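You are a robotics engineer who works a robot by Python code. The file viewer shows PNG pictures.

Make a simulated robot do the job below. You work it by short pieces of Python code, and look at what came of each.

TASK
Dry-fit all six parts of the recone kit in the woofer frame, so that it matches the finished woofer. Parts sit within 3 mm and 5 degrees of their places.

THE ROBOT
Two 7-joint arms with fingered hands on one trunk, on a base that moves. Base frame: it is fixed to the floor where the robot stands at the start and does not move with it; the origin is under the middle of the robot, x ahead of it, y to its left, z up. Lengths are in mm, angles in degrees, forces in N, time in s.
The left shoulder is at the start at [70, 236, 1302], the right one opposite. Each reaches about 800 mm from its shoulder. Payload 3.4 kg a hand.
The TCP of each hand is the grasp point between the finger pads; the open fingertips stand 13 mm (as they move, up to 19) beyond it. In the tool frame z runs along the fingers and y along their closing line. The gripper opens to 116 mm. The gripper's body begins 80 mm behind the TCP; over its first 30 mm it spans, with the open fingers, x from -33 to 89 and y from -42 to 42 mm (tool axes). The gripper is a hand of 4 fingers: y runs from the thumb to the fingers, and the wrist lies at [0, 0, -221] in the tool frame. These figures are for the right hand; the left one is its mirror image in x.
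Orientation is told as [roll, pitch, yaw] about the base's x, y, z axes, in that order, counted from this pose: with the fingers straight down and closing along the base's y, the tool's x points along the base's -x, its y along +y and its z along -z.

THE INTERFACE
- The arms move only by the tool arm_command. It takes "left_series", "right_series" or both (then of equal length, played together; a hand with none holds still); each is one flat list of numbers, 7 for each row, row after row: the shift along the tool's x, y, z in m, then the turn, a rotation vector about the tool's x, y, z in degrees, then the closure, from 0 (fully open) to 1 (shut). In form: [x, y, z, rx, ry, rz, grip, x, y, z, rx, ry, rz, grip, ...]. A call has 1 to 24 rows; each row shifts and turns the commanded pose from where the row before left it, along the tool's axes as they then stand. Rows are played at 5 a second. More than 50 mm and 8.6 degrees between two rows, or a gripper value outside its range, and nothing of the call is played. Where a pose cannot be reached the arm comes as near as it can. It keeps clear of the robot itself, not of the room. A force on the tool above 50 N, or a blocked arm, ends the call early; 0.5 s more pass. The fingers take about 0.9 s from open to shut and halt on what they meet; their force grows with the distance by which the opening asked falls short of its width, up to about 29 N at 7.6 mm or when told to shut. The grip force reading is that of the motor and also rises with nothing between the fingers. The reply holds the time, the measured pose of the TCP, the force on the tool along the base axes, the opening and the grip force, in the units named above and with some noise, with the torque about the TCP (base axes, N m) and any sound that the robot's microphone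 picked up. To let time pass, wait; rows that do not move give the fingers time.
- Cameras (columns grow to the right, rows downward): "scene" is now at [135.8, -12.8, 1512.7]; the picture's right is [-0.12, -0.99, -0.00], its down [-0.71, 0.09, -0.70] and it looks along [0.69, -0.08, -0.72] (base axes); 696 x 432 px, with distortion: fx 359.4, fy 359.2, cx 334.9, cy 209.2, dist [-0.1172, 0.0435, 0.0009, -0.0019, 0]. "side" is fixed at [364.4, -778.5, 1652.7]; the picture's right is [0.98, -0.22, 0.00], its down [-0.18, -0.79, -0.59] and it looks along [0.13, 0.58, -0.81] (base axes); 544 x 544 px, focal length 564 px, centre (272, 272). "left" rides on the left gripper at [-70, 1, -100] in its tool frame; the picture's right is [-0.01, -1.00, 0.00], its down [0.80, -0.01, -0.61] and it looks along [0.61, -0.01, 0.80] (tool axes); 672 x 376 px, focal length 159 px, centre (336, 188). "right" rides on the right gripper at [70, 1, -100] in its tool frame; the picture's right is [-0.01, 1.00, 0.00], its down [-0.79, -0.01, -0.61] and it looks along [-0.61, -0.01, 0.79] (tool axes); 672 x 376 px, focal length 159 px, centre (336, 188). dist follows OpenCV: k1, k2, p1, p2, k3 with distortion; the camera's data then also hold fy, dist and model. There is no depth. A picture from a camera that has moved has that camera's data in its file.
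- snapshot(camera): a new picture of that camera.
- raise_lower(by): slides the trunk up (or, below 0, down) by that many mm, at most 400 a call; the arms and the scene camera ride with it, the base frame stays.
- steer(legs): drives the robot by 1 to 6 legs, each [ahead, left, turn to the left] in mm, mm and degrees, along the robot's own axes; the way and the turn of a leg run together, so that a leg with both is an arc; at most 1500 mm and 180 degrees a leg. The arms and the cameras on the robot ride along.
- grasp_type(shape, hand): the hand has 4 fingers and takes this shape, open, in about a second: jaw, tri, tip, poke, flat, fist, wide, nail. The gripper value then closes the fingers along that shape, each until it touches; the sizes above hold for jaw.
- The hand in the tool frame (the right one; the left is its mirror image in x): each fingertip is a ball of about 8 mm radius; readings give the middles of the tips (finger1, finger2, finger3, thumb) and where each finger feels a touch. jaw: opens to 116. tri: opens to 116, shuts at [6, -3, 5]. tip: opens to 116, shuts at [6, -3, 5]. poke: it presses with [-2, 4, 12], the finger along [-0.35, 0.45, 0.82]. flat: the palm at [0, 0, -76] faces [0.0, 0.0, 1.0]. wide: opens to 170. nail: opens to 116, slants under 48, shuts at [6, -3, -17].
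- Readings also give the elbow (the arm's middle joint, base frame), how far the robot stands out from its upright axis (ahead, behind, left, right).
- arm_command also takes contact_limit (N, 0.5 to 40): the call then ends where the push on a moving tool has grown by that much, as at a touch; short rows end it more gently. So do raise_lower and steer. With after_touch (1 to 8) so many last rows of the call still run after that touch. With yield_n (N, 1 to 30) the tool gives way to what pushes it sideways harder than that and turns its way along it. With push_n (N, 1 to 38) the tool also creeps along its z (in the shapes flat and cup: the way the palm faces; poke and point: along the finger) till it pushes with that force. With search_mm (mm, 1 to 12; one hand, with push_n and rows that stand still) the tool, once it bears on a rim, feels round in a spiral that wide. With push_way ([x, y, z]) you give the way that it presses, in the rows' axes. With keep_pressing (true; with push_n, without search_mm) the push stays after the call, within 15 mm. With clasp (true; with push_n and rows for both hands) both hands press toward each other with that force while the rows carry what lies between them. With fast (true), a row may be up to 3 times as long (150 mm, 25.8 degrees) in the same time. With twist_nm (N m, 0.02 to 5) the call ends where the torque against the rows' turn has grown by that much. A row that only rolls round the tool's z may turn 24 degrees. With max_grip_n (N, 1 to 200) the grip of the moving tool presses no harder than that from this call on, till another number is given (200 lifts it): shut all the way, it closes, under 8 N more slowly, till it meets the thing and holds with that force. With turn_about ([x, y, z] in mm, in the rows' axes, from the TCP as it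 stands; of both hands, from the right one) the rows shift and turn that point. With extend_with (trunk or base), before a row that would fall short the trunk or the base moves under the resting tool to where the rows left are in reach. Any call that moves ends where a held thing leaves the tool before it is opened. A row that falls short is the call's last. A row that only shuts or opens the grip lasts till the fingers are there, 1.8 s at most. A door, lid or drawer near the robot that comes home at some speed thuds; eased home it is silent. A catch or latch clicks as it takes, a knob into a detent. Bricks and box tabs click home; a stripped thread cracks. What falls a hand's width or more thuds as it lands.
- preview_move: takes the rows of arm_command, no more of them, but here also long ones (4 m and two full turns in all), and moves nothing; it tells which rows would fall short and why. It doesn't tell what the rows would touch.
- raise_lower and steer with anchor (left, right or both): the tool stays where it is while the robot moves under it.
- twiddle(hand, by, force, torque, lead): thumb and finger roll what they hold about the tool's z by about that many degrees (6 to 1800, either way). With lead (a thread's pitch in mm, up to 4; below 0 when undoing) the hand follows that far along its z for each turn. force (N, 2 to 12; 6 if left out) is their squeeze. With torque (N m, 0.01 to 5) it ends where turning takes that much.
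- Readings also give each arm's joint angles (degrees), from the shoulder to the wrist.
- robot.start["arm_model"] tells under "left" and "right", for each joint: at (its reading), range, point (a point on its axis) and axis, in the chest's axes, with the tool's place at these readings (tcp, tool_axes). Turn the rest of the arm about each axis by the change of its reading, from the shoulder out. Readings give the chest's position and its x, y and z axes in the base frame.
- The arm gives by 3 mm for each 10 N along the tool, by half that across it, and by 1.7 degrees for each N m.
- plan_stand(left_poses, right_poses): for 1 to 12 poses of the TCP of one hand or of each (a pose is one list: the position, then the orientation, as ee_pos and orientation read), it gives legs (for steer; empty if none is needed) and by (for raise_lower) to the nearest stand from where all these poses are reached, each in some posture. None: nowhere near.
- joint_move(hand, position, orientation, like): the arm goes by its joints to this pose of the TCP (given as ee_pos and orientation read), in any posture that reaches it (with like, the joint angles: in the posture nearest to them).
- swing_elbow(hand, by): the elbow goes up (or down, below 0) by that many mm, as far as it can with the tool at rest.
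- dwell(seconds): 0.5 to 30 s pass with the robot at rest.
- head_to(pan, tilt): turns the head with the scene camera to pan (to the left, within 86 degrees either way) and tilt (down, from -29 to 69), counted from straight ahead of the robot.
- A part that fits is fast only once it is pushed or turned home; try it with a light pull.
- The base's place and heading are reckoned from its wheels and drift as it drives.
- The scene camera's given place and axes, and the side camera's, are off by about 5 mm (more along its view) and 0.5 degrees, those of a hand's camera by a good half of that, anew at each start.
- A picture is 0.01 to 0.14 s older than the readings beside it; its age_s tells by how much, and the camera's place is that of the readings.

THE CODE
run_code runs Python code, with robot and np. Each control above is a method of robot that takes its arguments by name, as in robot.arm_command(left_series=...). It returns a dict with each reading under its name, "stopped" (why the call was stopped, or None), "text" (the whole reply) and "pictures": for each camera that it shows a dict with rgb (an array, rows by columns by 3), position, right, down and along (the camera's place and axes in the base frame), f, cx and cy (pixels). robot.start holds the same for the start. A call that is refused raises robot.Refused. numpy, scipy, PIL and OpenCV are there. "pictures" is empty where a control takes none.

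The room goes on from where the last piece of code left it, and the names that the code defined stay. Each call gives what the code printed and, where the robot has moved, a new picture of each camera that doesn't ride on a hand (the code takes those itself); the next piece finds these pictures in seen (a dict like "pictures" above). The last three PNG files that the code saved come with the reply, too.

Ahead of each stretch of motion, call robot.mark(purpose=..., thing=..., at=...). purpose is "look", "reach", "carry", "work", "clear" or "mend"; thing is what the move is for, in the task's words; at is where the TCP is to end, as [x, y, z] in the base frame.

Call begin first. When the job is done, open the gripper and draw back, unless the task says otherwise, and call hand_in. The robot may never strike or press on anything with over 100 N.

Request:
begin()

```text
The code runs in /workdir/runs/start0.
time: 0.0
left_ee_pos: [470.3, -59.6, 1050.1]
left_orientation: [0.0, 0.1, 0.0]
left_wrist_force: [-0.2, 1.1, 0.0]
left_wrist_torque: [-0.03, -0.02, 0.01]
left_width: 115.9
left_grasp_force: 0.0
left_shape: jaw
left_fingertips: [[-19.4, 66.1, 5.5], [19.3, 65.6, 5.2], [19.3, -66.0, 5.0], [-19.4, -65.9, 5.1]]
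left_joint angles: [66.2, -1.7, -64.5, 73.9, -121.4, 106.0, -24.4]
left_elbow: [322.0, 201.5, 1203.1]
right_ee_pos: [296.8, -369.7, 1121.9]
right_orientation: [0.0, 0.0, 0.2]
right_wrist_force: [-0.2, 0.2, -0.6]
right_wrist_torque: [0.01, -0.02, -0.03]
right_width: 115.9
right_grasp_force: 0.0
right_shape: jaw
right_fingertips: [[19.0, 66.6, 4.9], [-18.4, 66.3, 4.5], [-18.4, -65.5, 4.9], [18.4, -65.8, 5.1]]
right_joint angles: [47.9, 112.3, -44.4, 137.5, -75.9, 82.9, 120.3]
right_elbow: [20.9, -496.4, 1375.1]
trunk travel left (down, up): [-809.0, 131.0]
robot x, y, heading: [-3.9, -0.5, 0.1]
stands out: [567.0, 263.0, 295.0, 571.0]
chest position: [2.3, -2.2, 1302.9]
chest axes: [[1.0, 0.0, -0.0021], [0.0, 1.0, 0.0017], [0.0021, -0.0017, 1.0]]
head pan, tilt: [-7.1, 45.7]
at 0 s; pictures: scene, side
```

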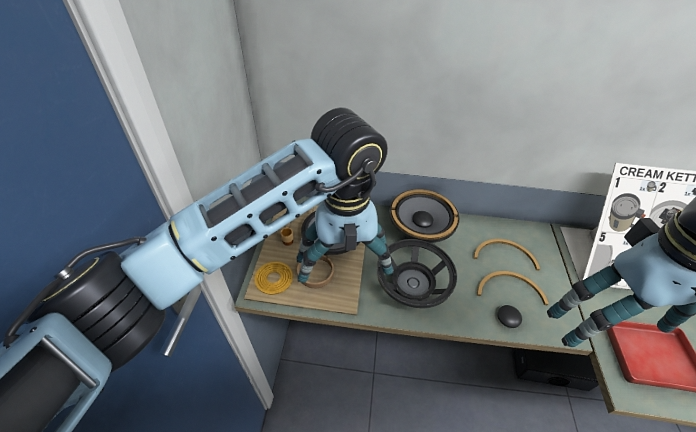

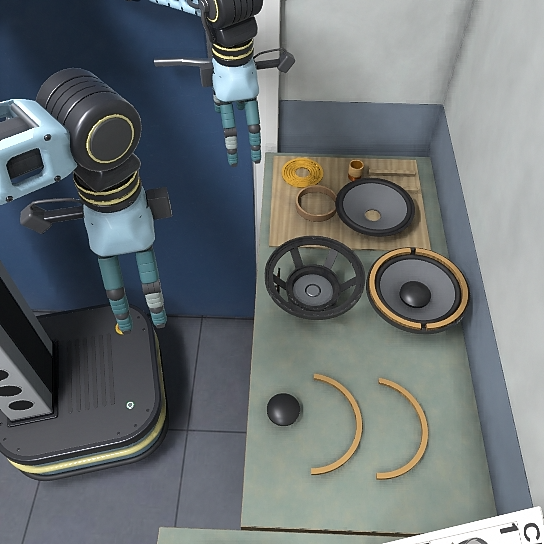

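```python
import numpy as np, cv2, os, pickle
from PIL import Image
print(robot.start.keys())
print(robot.start['pictures'].keys())
def up(p,box=None,s=3,name='a.png'):
    im=p['rgb'] if isinstance(p,dict) else p
    if box: im=im[box[1]:box[3],box[0]:box[2]]
    im=cv2.resize(np.ascontiguousarray(im),None,fx=s,fy=s,interpolation=cv2.INTER_CUBIC)
    Image.fromarray(im).save(name)
r=robot.snapshot(camera='side'); print(r.keys(), r['text']); 
for k,v in r['pictures']['side'].items():
    if k!='rgb': print(k,v)
P0={}
for c in ['scene','side','left','right']:
    P0[c]=robot.snapshot(camera=c)['pictures'][c]
    print(c,{k:v for k,v in P0[c].items() if k!='rgb'})
up(P0['side'],(250,140,490,350),5,'a.png')
up(P0['left'],None,2,'b.png')
up(P0['scene'],(230,170,570,350),4,'c.png')
print(robot.start['arm_model'])
```

```text
dict_keys(['stopped', 'text', 'time', 'left_ee_pos', 'left_orientation', 'left_wrist_force', 'left_wrist_torque', 'left_width', 'left_grasp_force', 'left_shape', 'left_fingertips', 'left_joint angles', 'left_elbow', 'right_ee_pos', 'right_orientation', 'right_wrist_force', 'right_wrist_torque', 'right_width', 'right_grasp_force', 'right_shape', 'right_fingertips', 'right_joint angles', 'right_elbow', 'trunk travel left (down, up)', 'robot x, y, heading', 'stands out', 'chest position', 'chest axes', 'head pan, tilt', 'pictures', 'arm_model'])
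dict_keys(['scene', 'right', 'left', 'side'])
dict_keys(['stopped', 'text', 'taken', 'pictures']) taken
position [ 364.4 -778.5 1652.7]
right [ 0.9758 -0.2187  0.    ]
down [-0.176  -0.7856 -0.5931]
along [ 0.1297  0.5787 -0.8051]
f 564.3
cx 272.0
cy 272.0
age_s 0.104
scene {'position': array([ 135.8,  -12.8, 1512.7]), 'right': array([-0.1228, -0.9924, -0.0014]), 'down': array([-0.712 ,  0.0891, -0.6965]), 'along': array([ 0.6913, -0.0845, -0.7176]), 'f': 359.4, 'cx': 334.9, 'cy': 209.2, 'fy': 359.2, 'dist': array([-0.1172,  0.0435,  0.0009, -0.0019,  0.    ]), 'model': 'radial', 'age_s': 0.106}
side {'position': array([ 364.4, -778.5, 1652.7]), 'right': array([ 0.9758, -0.2187,  0.    ]), 'down': array([-0.176 , -0.7856, -0.5931]), 'along': array([ 0.1297,  0.5787, -0.8051]), 'f': 564.3, 'cx': 272.0, 'cy': 272.0, 'age_s': 0.104}
left {'position': array([ 540.8,  -60. , 1150.5]), 'right': array([ 9.8e-03, -1.0e+00,  4.0e-04]), 'down': array([-0.7941, -0.0075,  0.6079]), 'along': array([-0.6078, -0.0062, -0.7941]), 'f': 159.3, 'cx': 336.0, 'cy': 188.0, 'age_s': 0.119}
right {'position': array([ 227.5, -368.5, 1220.7]), 'right': array([ 7.6e-03,  1.0e+00, -7.0e-04]), 'down': array([ 0.7957, -0.0057,  0.6057]), 'along': array([ 0.6057, -0.0051, -0.7957]), 'f': 159.3, 'cx': 336.0, 'cy': 188.0, 'age_s': 0.106}
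{'left': {'at': [66.15, -1.74, -64.51, 73.91, -121.42, 106.01, -24.36], 'range': [[-66.0, 170.0], [-23.0, 147.0], [-147.0, 147.0], [2.0, 144.0], [-164.0, 164.0], [-115.0, 115.0], [-172.0, 172.0]], 'point': [[67.3, 171.4, -0.1], [67.3, 238.3, -0.2], [142.4, 235.7, -33.2], [321.8, 203.9, -98.5], [384.3, 125.3, -85.7], [465.9, -55.3, -28.1], [466.1, -55.4, -83.1]], 'axis': [[0.0, -1.0, 0.0017], [0.4024, 0.0015, 0.9155], [-0.915, 0.0311, 0.4021], [-0.3752, -0.4315, -0.8204], [-0.3958, 0.8749, -0.2792], [0.9109, 0.4126, 0.0018], [-0.003, 0.0024, 1.0]], 'slides': [False, False, False, False, False, False, False], 'tcp': [466.6, -55.8, -249.5], 'tool_axes': [[-1.0, -0.0001, -0.003], [-0.0001, 1.0, -0.0024], [0.003, -0.0024, -1.0]]}, 'right': {'at': [47.91, 112.33, -44.42, 137.46, -75.91, 82.93, 120.34], 'range': [[-66.0, 170.0], [-23.0, 147.0], [-147.0, 147.0], [2.0, 144.0], [-164.0, 164.0], [-115.0, 115.0], [-172.0, 172.0]], 'point': [[67.3, -167.0, 0.5], [67.3, -233.9, 0.6], [44.1, -309.8, 21.6], [17.5, -494.4, 73.4], [115.5, -469.2, 68.6], [292.3, -365.7, 43.4], [292.4, -365.8, -11.6]], 'axis': [[0.0, -1.0, 0.0017], [-0.6688, -0.0013, -0.7434], [-0.2824, -0.9246, 0.2556], [-0.0231, 0.2729, 0.9618], [0.8564, 0.5017, -0.1218], [-0.5058, 0.8626, -0.0038], [0.003, -0.0026, -1.0]], 'slides': [False, False, False, False, False, False, False], 'tcp': [292.9, -366.2, -178.0], 'tool_axes': [[-1.0, -0.0009, -0.003], [-0.0009, 1.0, -0.0026], [0.003, -0.0026, -1.0]]}}
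at 0 s; pictures: a.png, b.png, c.png
```

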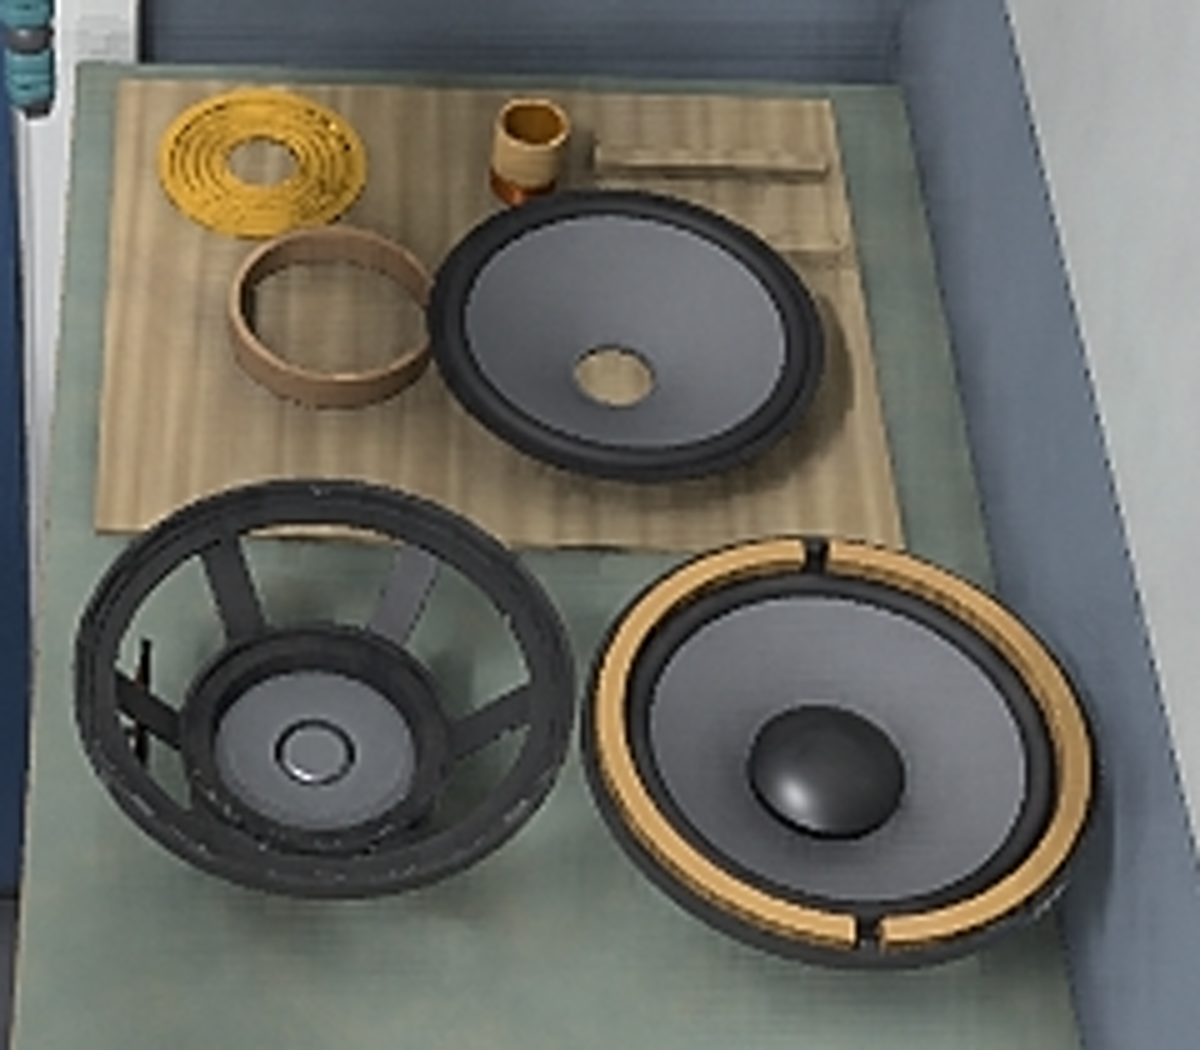

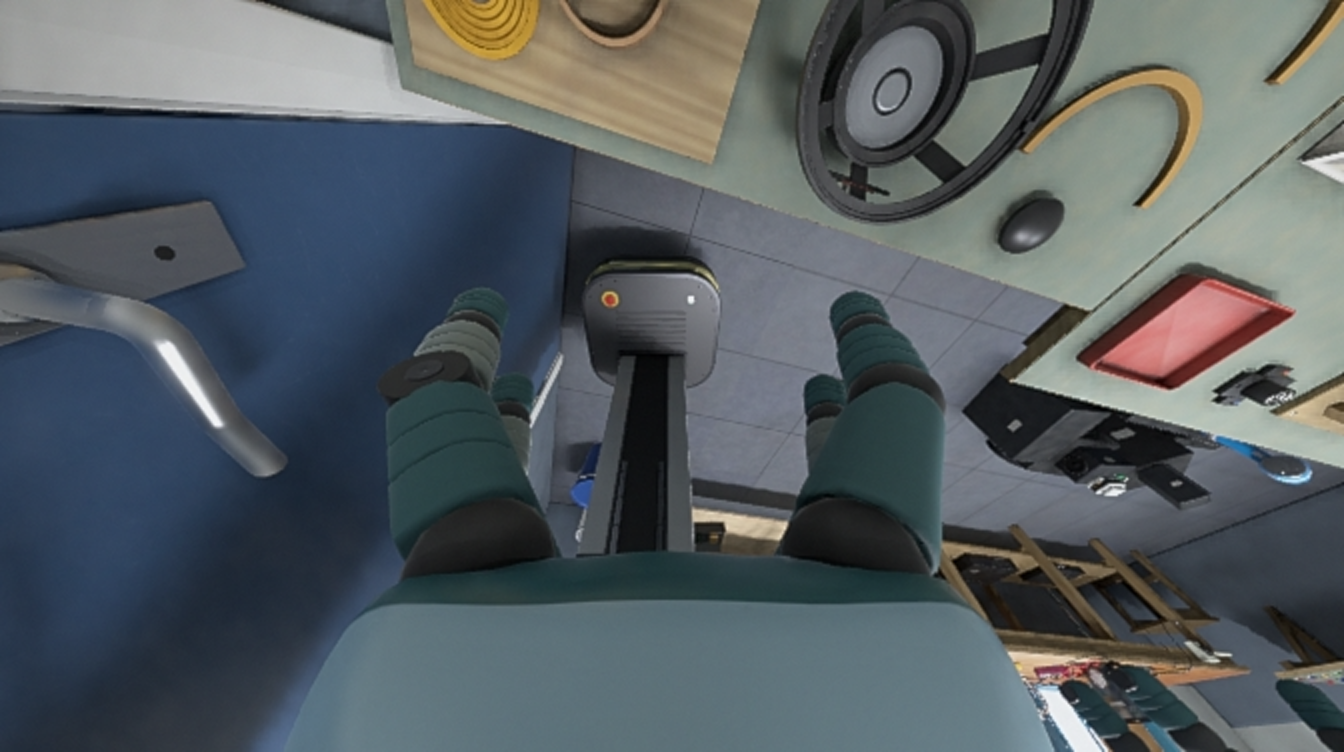

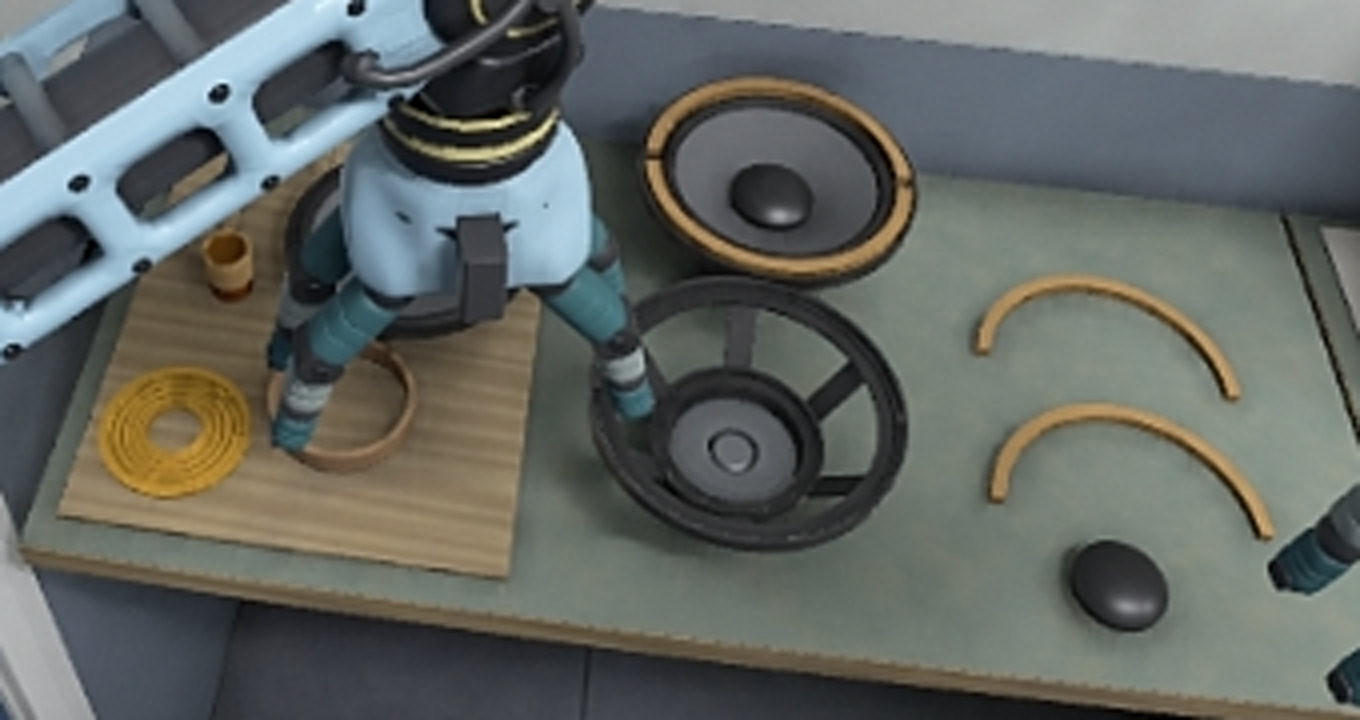

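```python
def snap(c,n=8):
    ps=[robot.snapshot(camera=c)['pictures'][c] for _ in range(n)]
    p=dict(ps[-1]); p['rgb']=np.clip(np.mean([q['rgb'].astype(float) for q in ps],0)+.5,0,255).astype(np.uint8)
    return p
for c in ['scene','side','left','right']:
    P0[c]=snap(c,12)
up(P0['side'],(270,145,430,250),8,'a.png')
up(P0['right'],None,2,'b.png')
up(P0['side'],(255,225,480,345),6,'c.png')
pickle.dump(P0,open('P0.pkl','wb'))
```

```text
at 0 s; pictures: a.png, b.png, c.png
```

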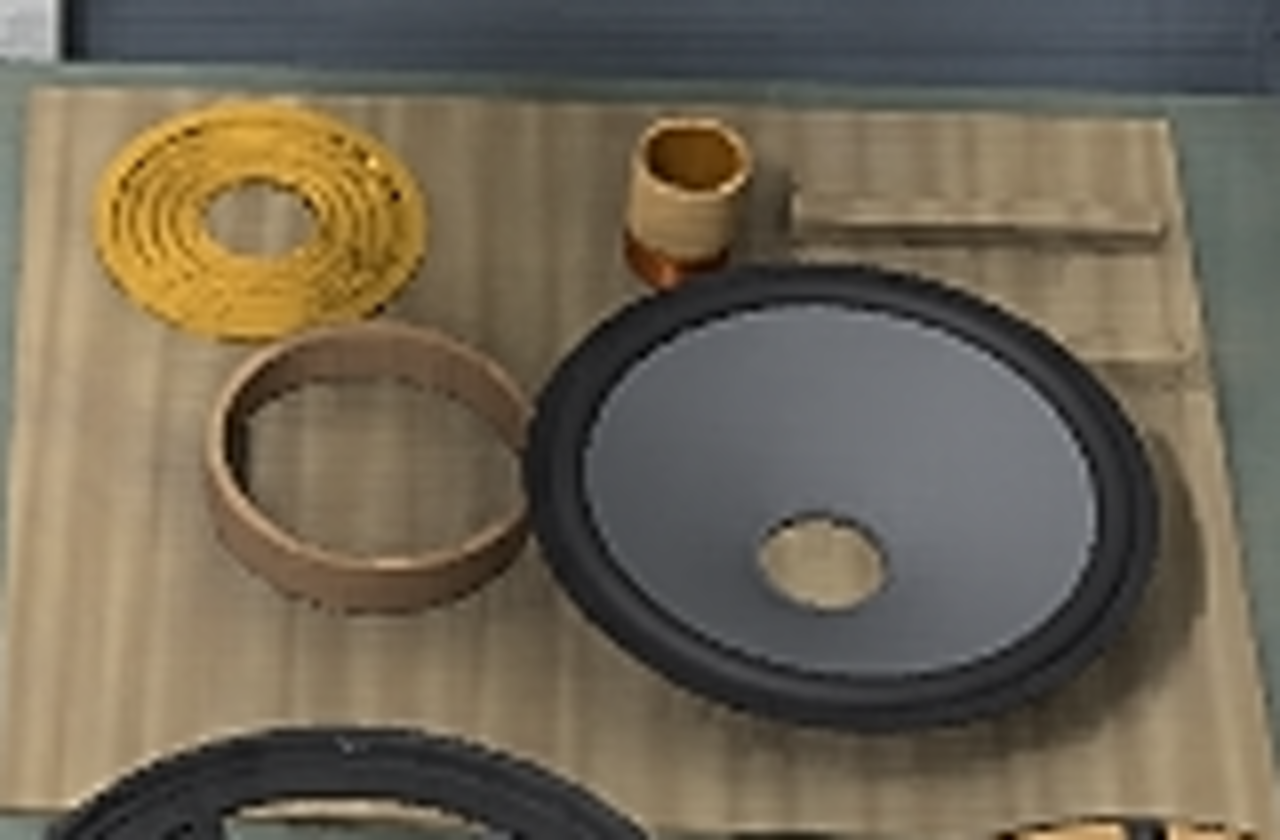

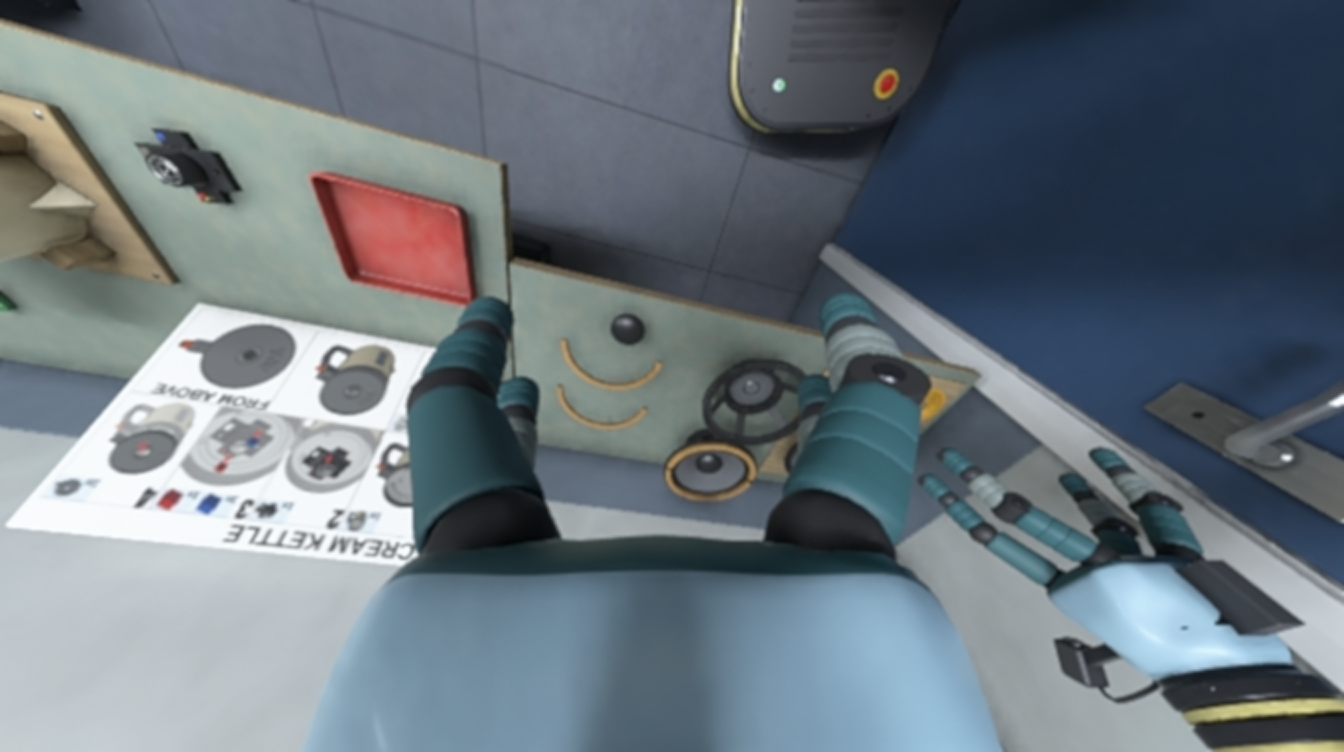

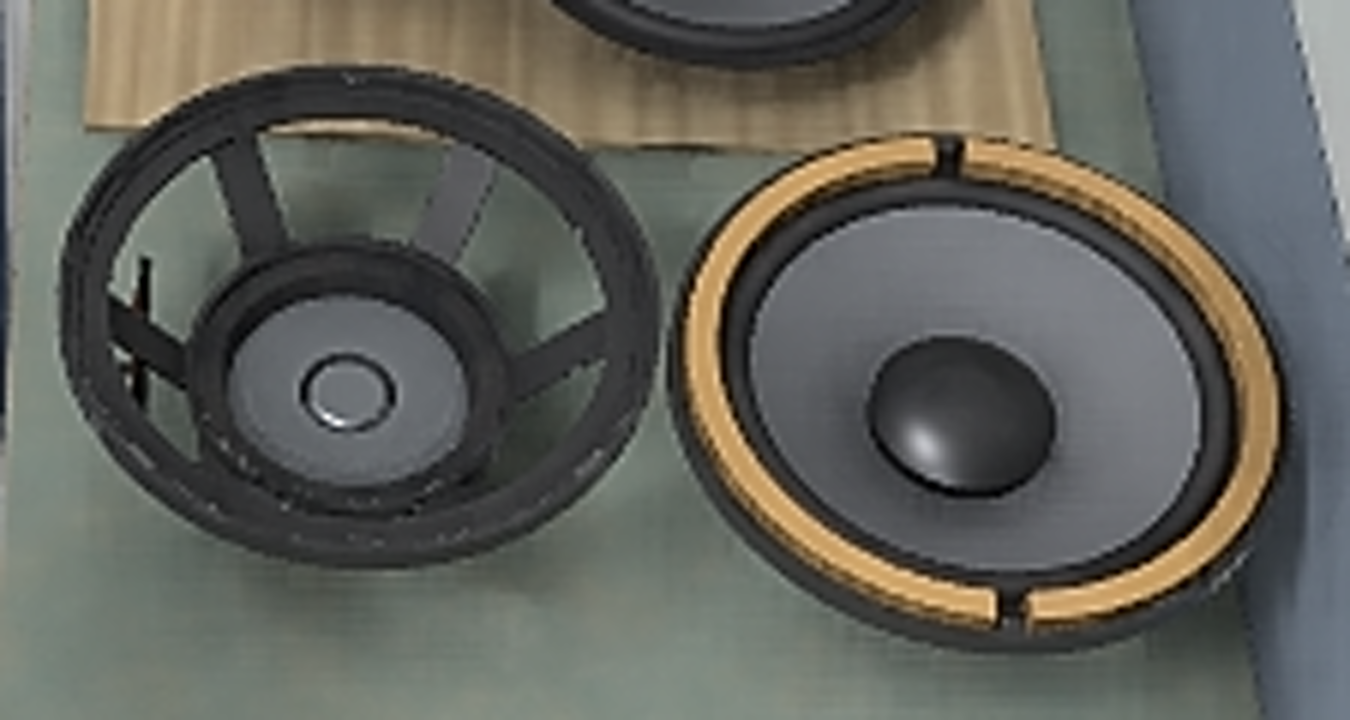

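```python
from scipy.optimize import least_squares
from scipy.spatial.transform import Rotation as Rot
def camR(p): return np.array([p['right'],p['down'],p['along']],float)
def K(p): return np.array([[p['f'],0,p['cx']],[0,p.get('fy',p['f']),p['cy']],[0,0,1.]])
def proj(p,X):
    X=np.atleast_2d(X).astype(float); c=(X-p['position'])@camR(p).T
    x=c[:,0]/c[:,2]; y=c[:,1]/c[:,2]
    if 'dist' in p:
        k1,k2,p1,p2,k3=p['dist']; r2=x*x+y*y; g=1+k1*r2+k2*r2**2+k3*r2**3
        x,y=x*g+2*p1*x*y+p2*(r2+2*x*x), y*g+p1*(r2+2*y*y)+2*p2*x*y
    return np.c_[x*p['f']+p['cx'],y*p.get('fy',p['f'])+p['cy']]
def ray(p,uv):
    uv=np.atleast_2d(uv).astype(float)
    if 'dist' in p: n=cv2.undistortPointsIter(uv.reshape(-1,1,2),K(p),np.array(p['dist'],float),None,None,(3,50,1e-10)).reshape(-1,2)
    else: n=(uv-[p['cx'],p['cy']])/p['f']
    d=np.c_[n,np.ones(len(n))]@camR(p); return d/np.linalg.norm(d,axis=1)[:,None]
def onz(p,uv,z):
    d=ray(p,uv); t=(z-p['position'][2])/d[:,2]; return p['position']+d*t[:,None]
def tri(*obs):
    A=np.zeros((3,3));b=np.zeros(3)
    for p,uv in obs:
        d=ray(p,uv)[0]; M=np.eye(3)-np.outer(d,d); A+=M;b+=M@p['position']
    X=np.linalg.solve(A,b)
    return X.round(1),[ (proj(p,X)[0]-uv).round(1) for p,uv in obs]
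def cz(u,v,box,s): return np.array([box[0]+(u+.5)/s-.5,box[1]+(v+.5)/s-.5])
sd=P0['side'];sc=P0['scene'];L0=P0['left'];R0=P0['right']
S=lambda u,v:cz(u,v,(250,140),5); C=lambda u,v:cz(u,v,(230,170),4); H=lambda u,v:cz(u,v,(0,0),2)
print('board near-right',tri((sd,S(96,531)),(sc,C(508,577)),(L0,H(713,163))))
print('board near-left',tri((sd,S(121,81)),(sc,C(58,516)),(L0,H(414,64))))
print('table near-left',tri((sd,S(79,63)),(sc,C(22,548)),(L0,H(402,88))))
print('pole',tri((sd,S(315,751)),(sc,C(733,451)),(L0,H(892,90))))
print('spider',tri((sd,S(263,162)),(sc,C(175,431))))
print('coil top',tri((sd,S(535,121)),(sc,C(228,244))))
print('cap',tri((sd,(283.5,409)),(sc,C(1119,585)),(L0,H(1031,225)),(R0,H(627,328))))
print('fin gap far',tri((sd,S(817,550)),(sc,C(653,158))))
print('fin gap near',tri((sd,S(869,932)),(sc,C(905,182))))
up(sd,(255,360,445,495),7,'a.png')
up(sc,(360,175,570,345),6,'b.png')
up(L0,(380,0,672,150),4,'c.png')
```

```text
board near-right (array([ 512.2, -100.6,  791.2]), [array([1.2, 1.9]), array([-2.8, -2. ]), array([0.9, 4. ])])
board near-left (array([577. , 144.6, 797. ]), [array([0.7, 1.1]), array([-1.5, -2. ]), array([2.8, 4.6])])
table near-left (array([562.6, 165.6, 791.1]), [array([0.8, 1.4]), array([-1.6, -2.3]), array([2.6, 4.5])])
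pole (array([ 562.4, -236.3,  814.5]), [array([0.9, 2.4]), array([-3.6, -2.2]), array([0.5, 5.7])])
spider (array([619.7,  74.6, 804.3]), [array([-1. ,  1.1]), array([-0.6, -1.2])])
coil top (array([725.5,  35.9, 842.6]), [array([-0.6,  0.8]), array([-0.3, -0.7])])
cap (array([ 460.4, -437.9,  792.1]), [array([0.5, 4.3]), array([-3.9, -2.8]), array([-0.4,  4. ]), array([ 0.5, -0.1])])
fin gap far (array([ 737.9, -229.9,  875.7]), [array([-1.9,  2. ]), array([-0.8, -1.7])])
fin gap near (array([ 697.1, -380.6,  876.7]), [array([-2.1,  2. ]), array([-0.9, -1.6])])
at 0 s; pictures: a.png, b.png, c.png
```

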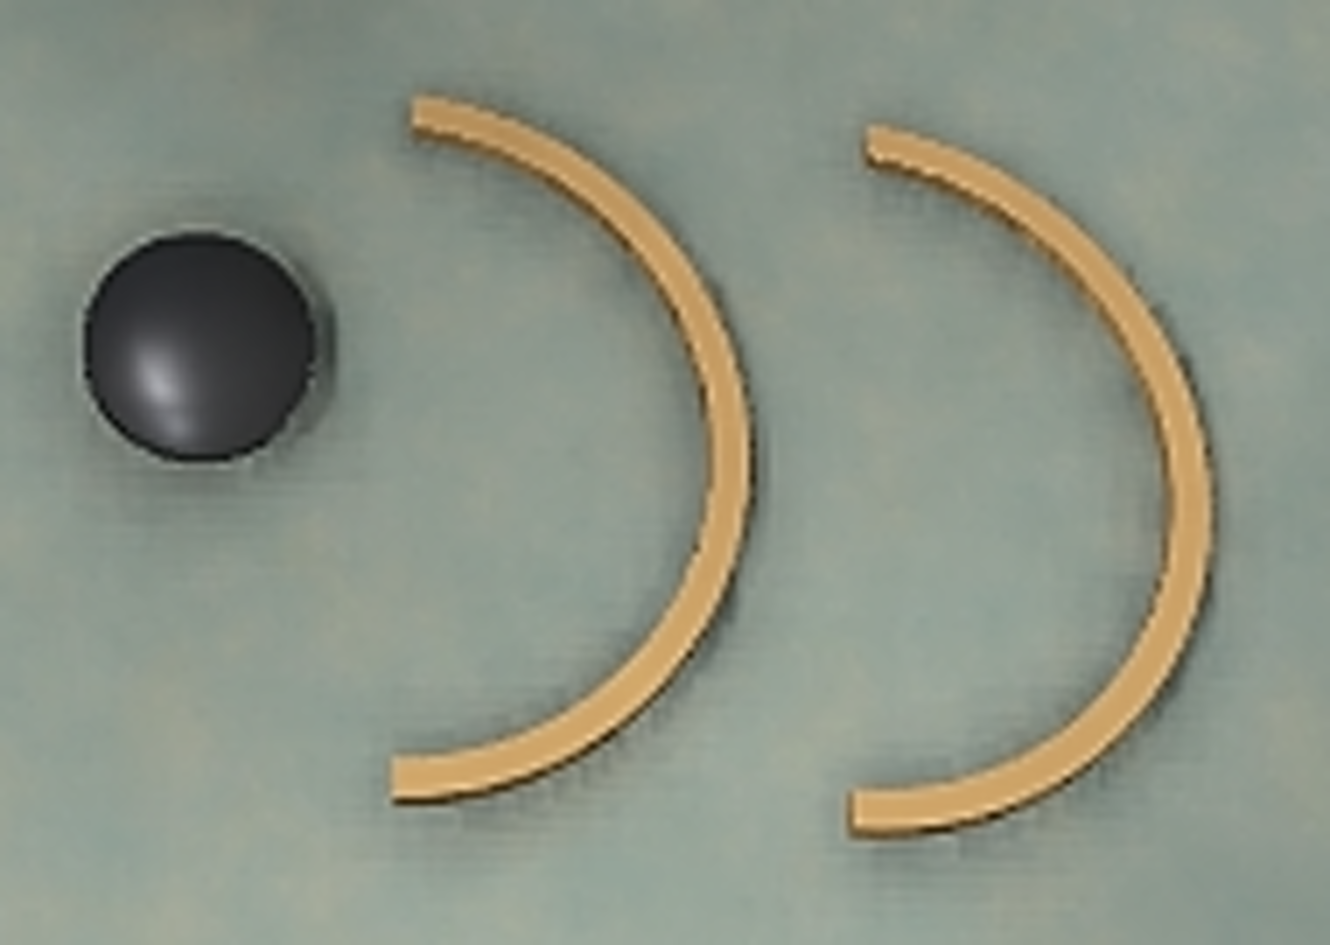

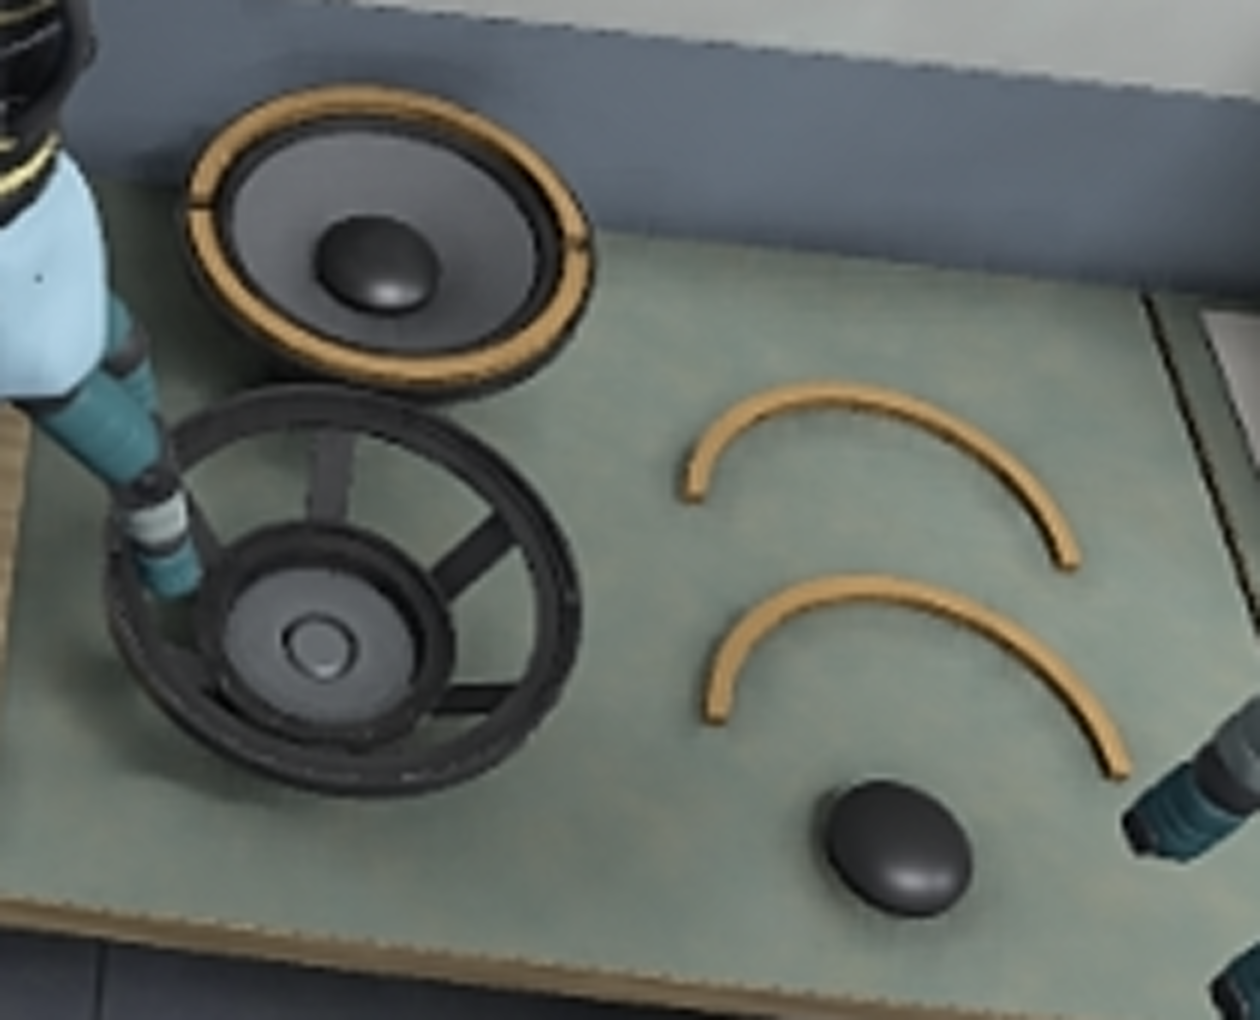

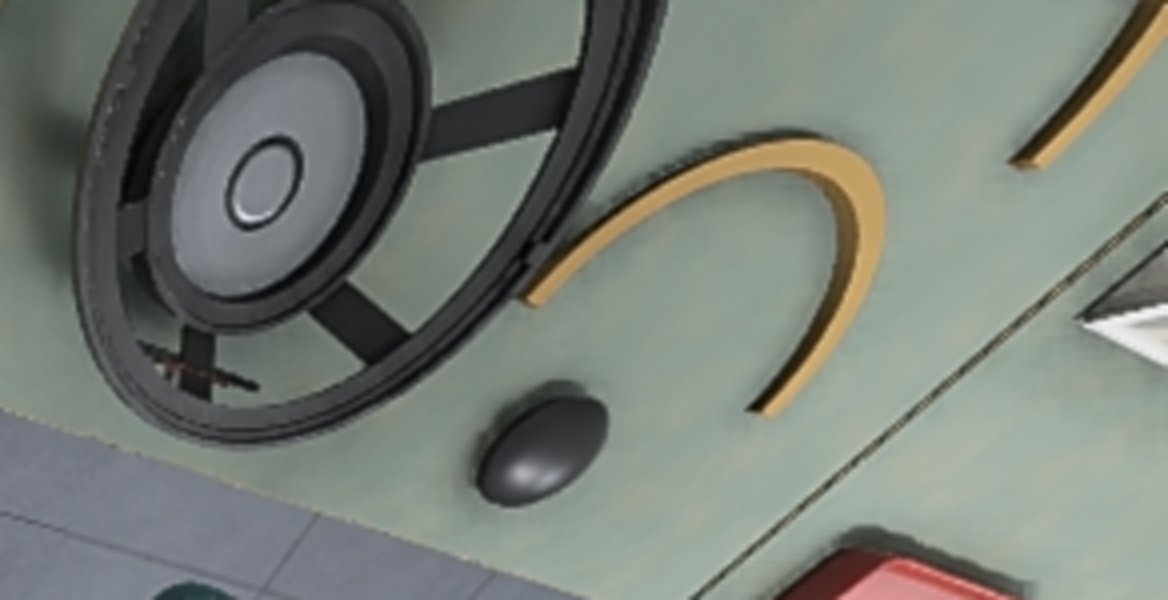

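```python
A7=lambda u,v:cz(u,v,(255,360),7); B6=lambda u,v:cz(u,v,(360,175),6); C4=lambda u,v:cz(u,v,(380,0),4)
up(sd,(90,110,280,350),5,'a.png')
up(sc,(280,210,696,360),3,'b.png')
up(R0,(230,110,500,270),5,'c.png')
```

```text
at 0 s; pictures: a.png, b.png, c.png
```

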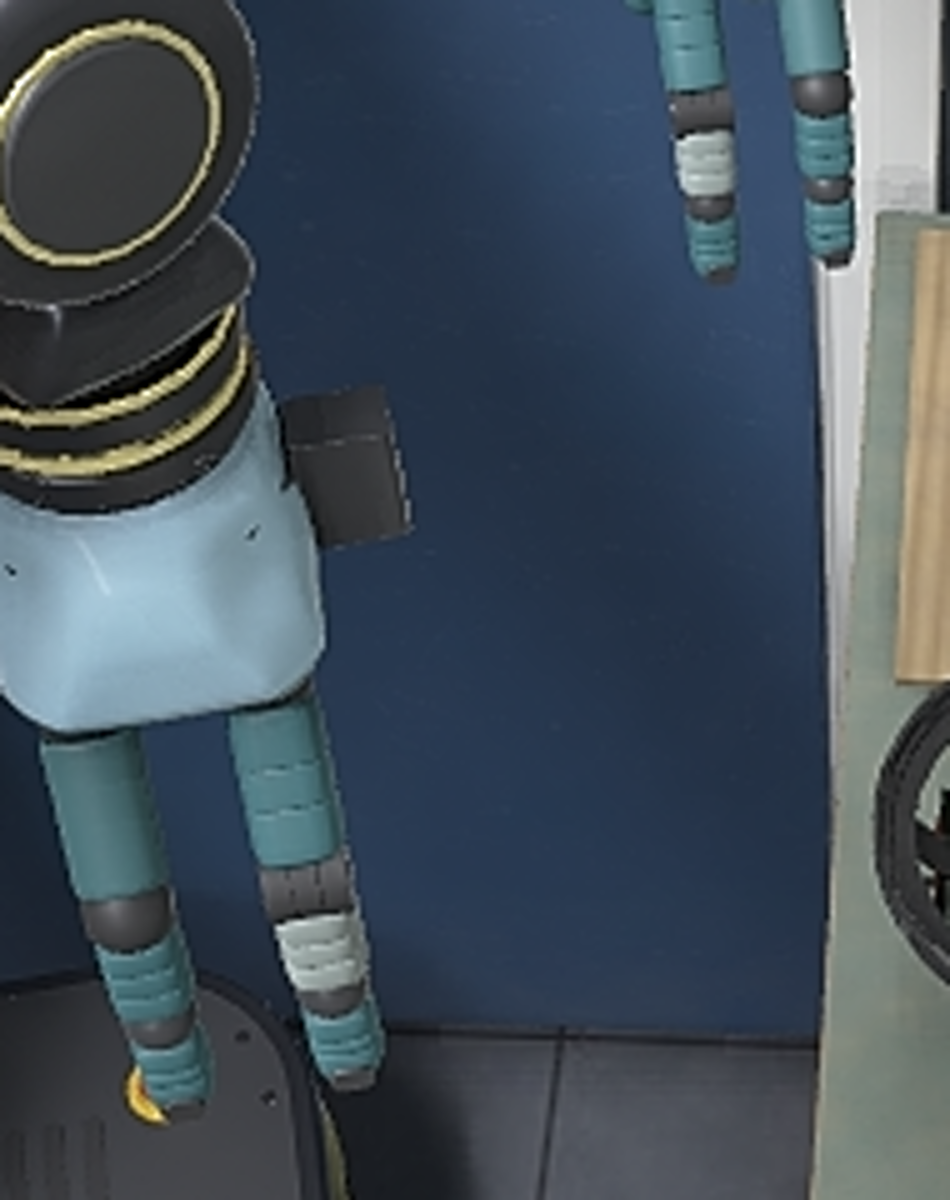

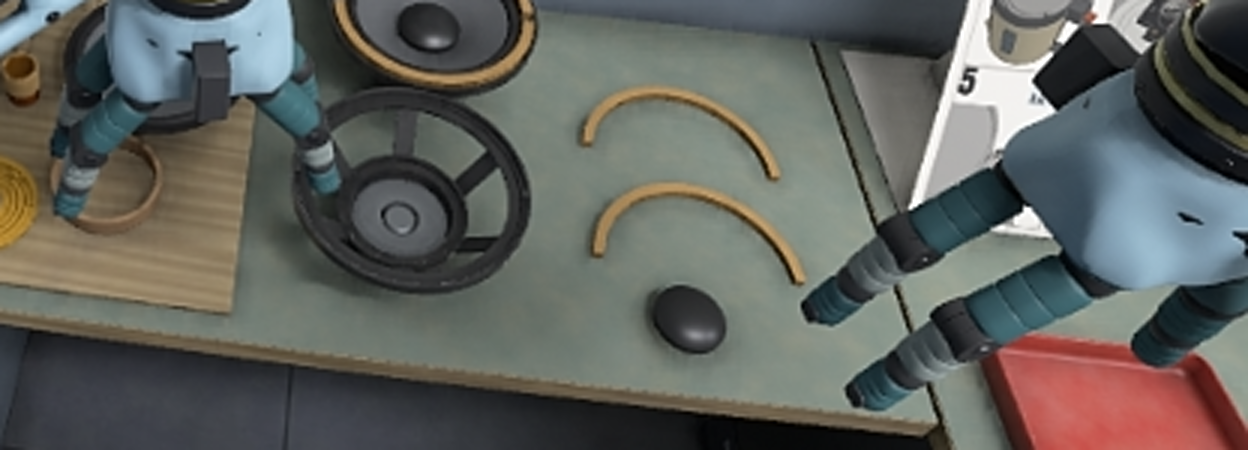

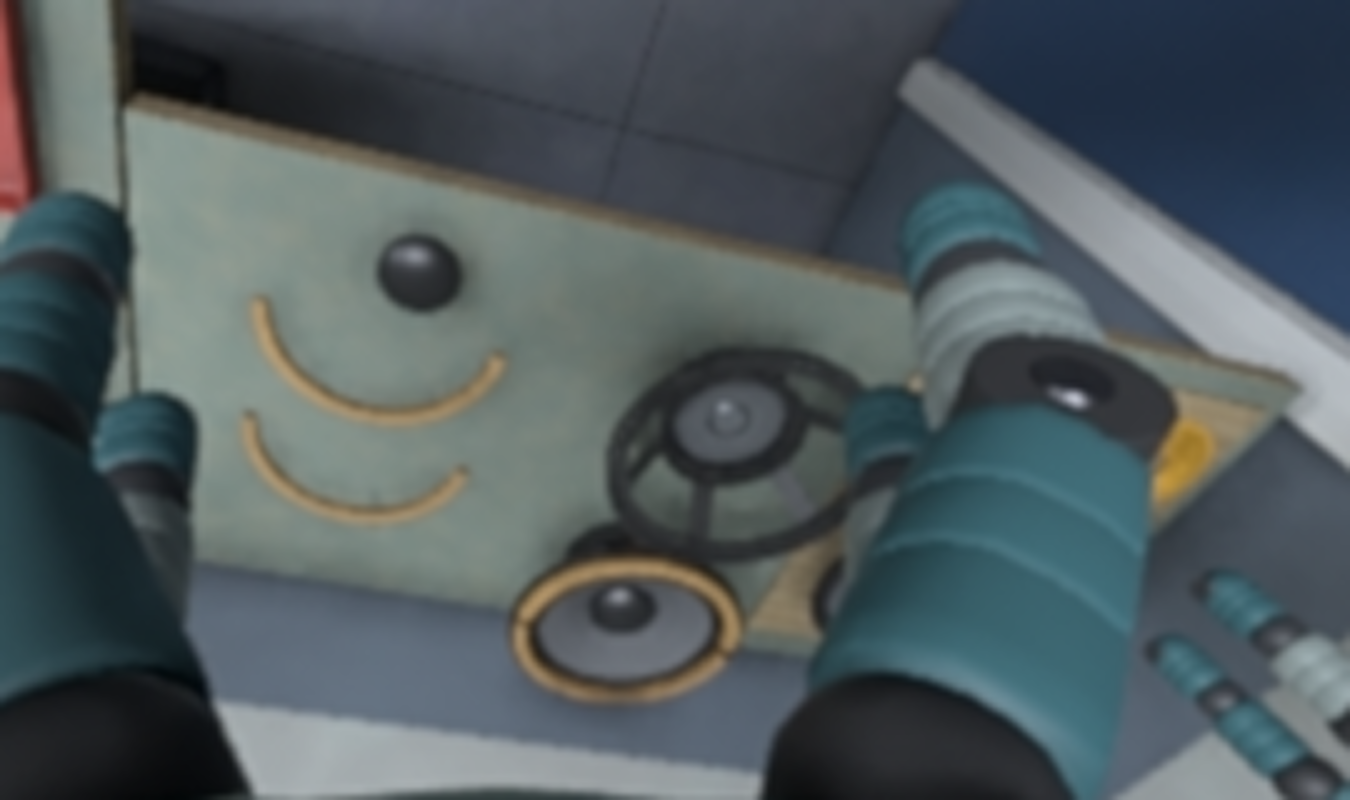

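```python
R5=lambda u,v:cz(u,v,(230,110),5); B3=lambda u,v:cz(u,v,(280,210),3); A5=lambda u,v:cz(u,v,(90,110),5)
def Rtool(o): return Rot.from_euler('xyz',o,degrees=True).as_matrix()@np.diag([-1.,1,-1])
def corr(p,x):
    q=dict(p); R=camR(p); q['position']=p['position']+x[:3]@R
    R2=Rot.from_rotvec(np.radians(x[3:6])).as_matrix()@R
    q['right'],q['down'],q['along']=R2; return q
cams0={'sd':sd,'sc':sc,'L':L0,'R':R0}
obs={
'bnr':{'sd':S(96,531),'sc':C(508,577),'L':H(713,163)},
'bnl':{'sd':S(121,81),'sc':C(58,516),'L':H(414,64)},
'tnl':{'sd':S(79,63),'sc':C(22,548),'L':H(402,88),'R':R5(1300,388)},
'tnr':{'sd':(241.3,526.5),'sc':B3(937,424),'R':R5(127,107)},
'pole':{'sd':S(315,751),'sc':B6(320,648),'L':C4(264,183),'R':R5(728,415)},
'g1a':{'sd':A7(412,111),'sc':B6(716,718),'L':C4(536,298),'R':R5(498,358)},
'g1b':{'sd':A7(392,777),'sc':B6(1121,772),'L':C4(770,412),'R':R5(260,300)},
'g2a':{'sd':A7(866,141),'sc':B6(693,495),'R':R5(462,472)},
'g2b':{'sd':A7(851,810),'sc':B6(1071,563),'R':R5(249,415)},
'ff':{'sd':S(817,550),'sc':B6(201,206),'R':R5(728,655)},
'fn':{'sd':S(869,932),'sc':B6(577,243),'R':R5(521,624)},
'sp':{'sd':S(263,162),'sc':C(175,431)},
'ct':{'sd':S(535,121),'sc':C(228,244)},
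}
st=robot.start
def tips(st,h): return np.array(st[h+'_ee_pos'])+np.array(st[h+'_fingertips'])@Rtool(st[h+'_orientation']).T
print(tips(st,'left'),tips(st,'right'))
for c in ['sd','sc']:
    print(c,proj(cams0[c],tips(st,'left')).round(1),proj(cams0[c],tips(st,'right')).round(1))
print(A5(713,258),A5(830,243),A5(175,1080),A5(347,1055),B3(825,305),B3(870,390),B3(1160,345),B3(325,178),B3(68,203))
names=list(obs); cn=list(cams0)
X0=np.array([tri(*[(cams0[c],np.array(uv)) for c,uv in obs[n].items()])[0] for n in names])
def res(x):
    cs={c:corr(cams0[c],x[6*i:6*i+6]) for i,c in enumerate(cn)}
    X=x[24:].reshape(-1,3); r=[]
    for n,Xi in zip(names,X):
        for c,uv in obs[n].items(): r+=list((proj(cs[c],Xi)[0]-uv)/0.5)
    for i,c in enumerate(cn):
        s=1 if i<2 else .55
        r+=list(x[6*i:6*i+6]/(np.array([4,4,7,.4,.4,.4])*s))
    d=dict(zip(names,X))
    for a,b in [('bnr','bnl'),('tnl','tnr'),('g1a','g1b'),('g1a','g2a'),('g1a','g2b'),('ff','fn')]: r.append((d[a][2]-d[b][2])/.5)
    return np.array(r)
s=least_squares(res,np.r_[np.zeros(24),X0.ravel()],loss='soft_l1')
print(s.x[:24].reshape(4,6).round(2)); 
for n,Xi in zip(names,s.x[24:].reshape(-1,3)): print(n,Xi.round(1))
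print(np.abs(s.fun).round(1))
cx0={c:s.x[6*i:6*i+6] for i,c in enumerate(cn)}
cs={c:corr(cams0[c],cx0[c]) for c in cn}
for c in ['sd','sc']:
    print(c,proj(cs[c],tips(st,'left')).round(1),proj(cs[c],tips(st,'right')).round(1))
```

```text
[[ 489.69037115    6.5        1044.56614901]
 [ 450.99095369    6.         1044.93369276]
 [ 450.99130275 -125.6        1045.13369245]
 [ 489.69106928 -125.5        1044.9661484 ]] [[ 277.56763837 -303.16672813 1117.        ]
 [ 314.96845771 -303.33617594 1117.4       ]
 [ 315.42852557 -435.13537297 1117.        ]
 [ 278.62979696 -435.56382711 1116.8       ]]
sd [[243.  108.6]
 [220.5 111.7]
 [234.5 164.2]
 [258.9 160.5]] [[118.8 239.2]
 [149.3 234. ]
 [160.8 323.2]
 [127.3 329.9]]
sc [[296.5 256.1]
 [298.1 276. ]
 [381.8 267.1]
 [376.8 247.9]] [[561.1 333.6]
 [546.2 305.9]
 [633.2 292.2]
 [653.  317.5]]
[232.2 161.2] [255.6 158.2] [124.6 325.6] [159.  320.6] [554.66666667 311.33333333] [569.66666667 339.66666667] [666.33333333 324.66666667] [388. 269.] [302.33333333 277.33333333]
[[-0.01  0.5  -4.39  0.38 -0.3   0.27]
 [-0.73 -0.76  5.65 -0.08  0.67  0.53]
 [ 0.72 -0.47  3.66  0.02  0.   -0.15]
 [ 0.93  0.35 -3.83 -0.05 -0.09 -0.04]]
bnr [516.1 -99.9 782.9]
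bnl [582.1 151.2 782.8]
tnl [567.9 173.5 774.8]
tnr [ 365.8 -594.5  774.7]
pole [ 566.5 -236.3  807.2]
g1a [ 529.2 -390.6  785.5]
g1b [ 483.5 -541.9  785.5]
g2a [ 633.2 -421.4  785.5]
g2b [ 578.6 -570.1  785.5]
ff [ 752.9 -224.6  861.7]
fn [ 712.7 -378.1  861.7]
sp [631.   83.8 786.2]
ct [738.9  46.  824.8]
[0.4 0.  0.3 0.3 0.3 0.  0.4 0.2 0.  0.2 0.1 0.1 0.1 0.9 0.8 0.2 0.2 0.1
 0.2 0.1 0.5 0.1 0.3 0.7 0.7 0.  0.7 0.8 0.3 0.1 0.1 0.2 0.5 1.8 0.5 0.1
 0.2 0.3 0.1 0.4 0.8 0.3 0.  0.  0.1 0.1 0.  0.1 0.1 0.2 0.2 0.  0.4 0.1
 0.6 0.1 0.  0.1 0.1 0.2 0.1 0.5 0.3 0.1 0.3 0.6 1.6 0.3 0.3 0.2 0.4 0.2
 0.3 0.6 0.  0.  0.  0.  0.5 0.7 0.4 1.6 0.  0.1 0.6 0.9 0.7 0.7 0.2 0.2
 0.8 0.2 1.7 1.3 0.3 0.2 1.  0.1 0.  0.7 0.4 0.2 1.  0.2 0.4 0.2 0.1 0.1
 0.1 0.  0.1 0. ]
sd [[240.9 104.8]
 [218.5 107.8]
 [232.2 160.3]
 [256.5 156.8]] [[116.7 234.5]
 [147.1 229.5]
 [158.4 318.2]
 [125.  324.7]]
sc [[300.4 257.2]
 [301.8 277.3]
 [386.4 269.2]
 [381.5 249.7]] [[568.9 339.3]
 [553.7 310.8]
 [643.1 297.8]
 [663.9 324.2]]
at 0 s; pictures: none, as the robot has not moved
```

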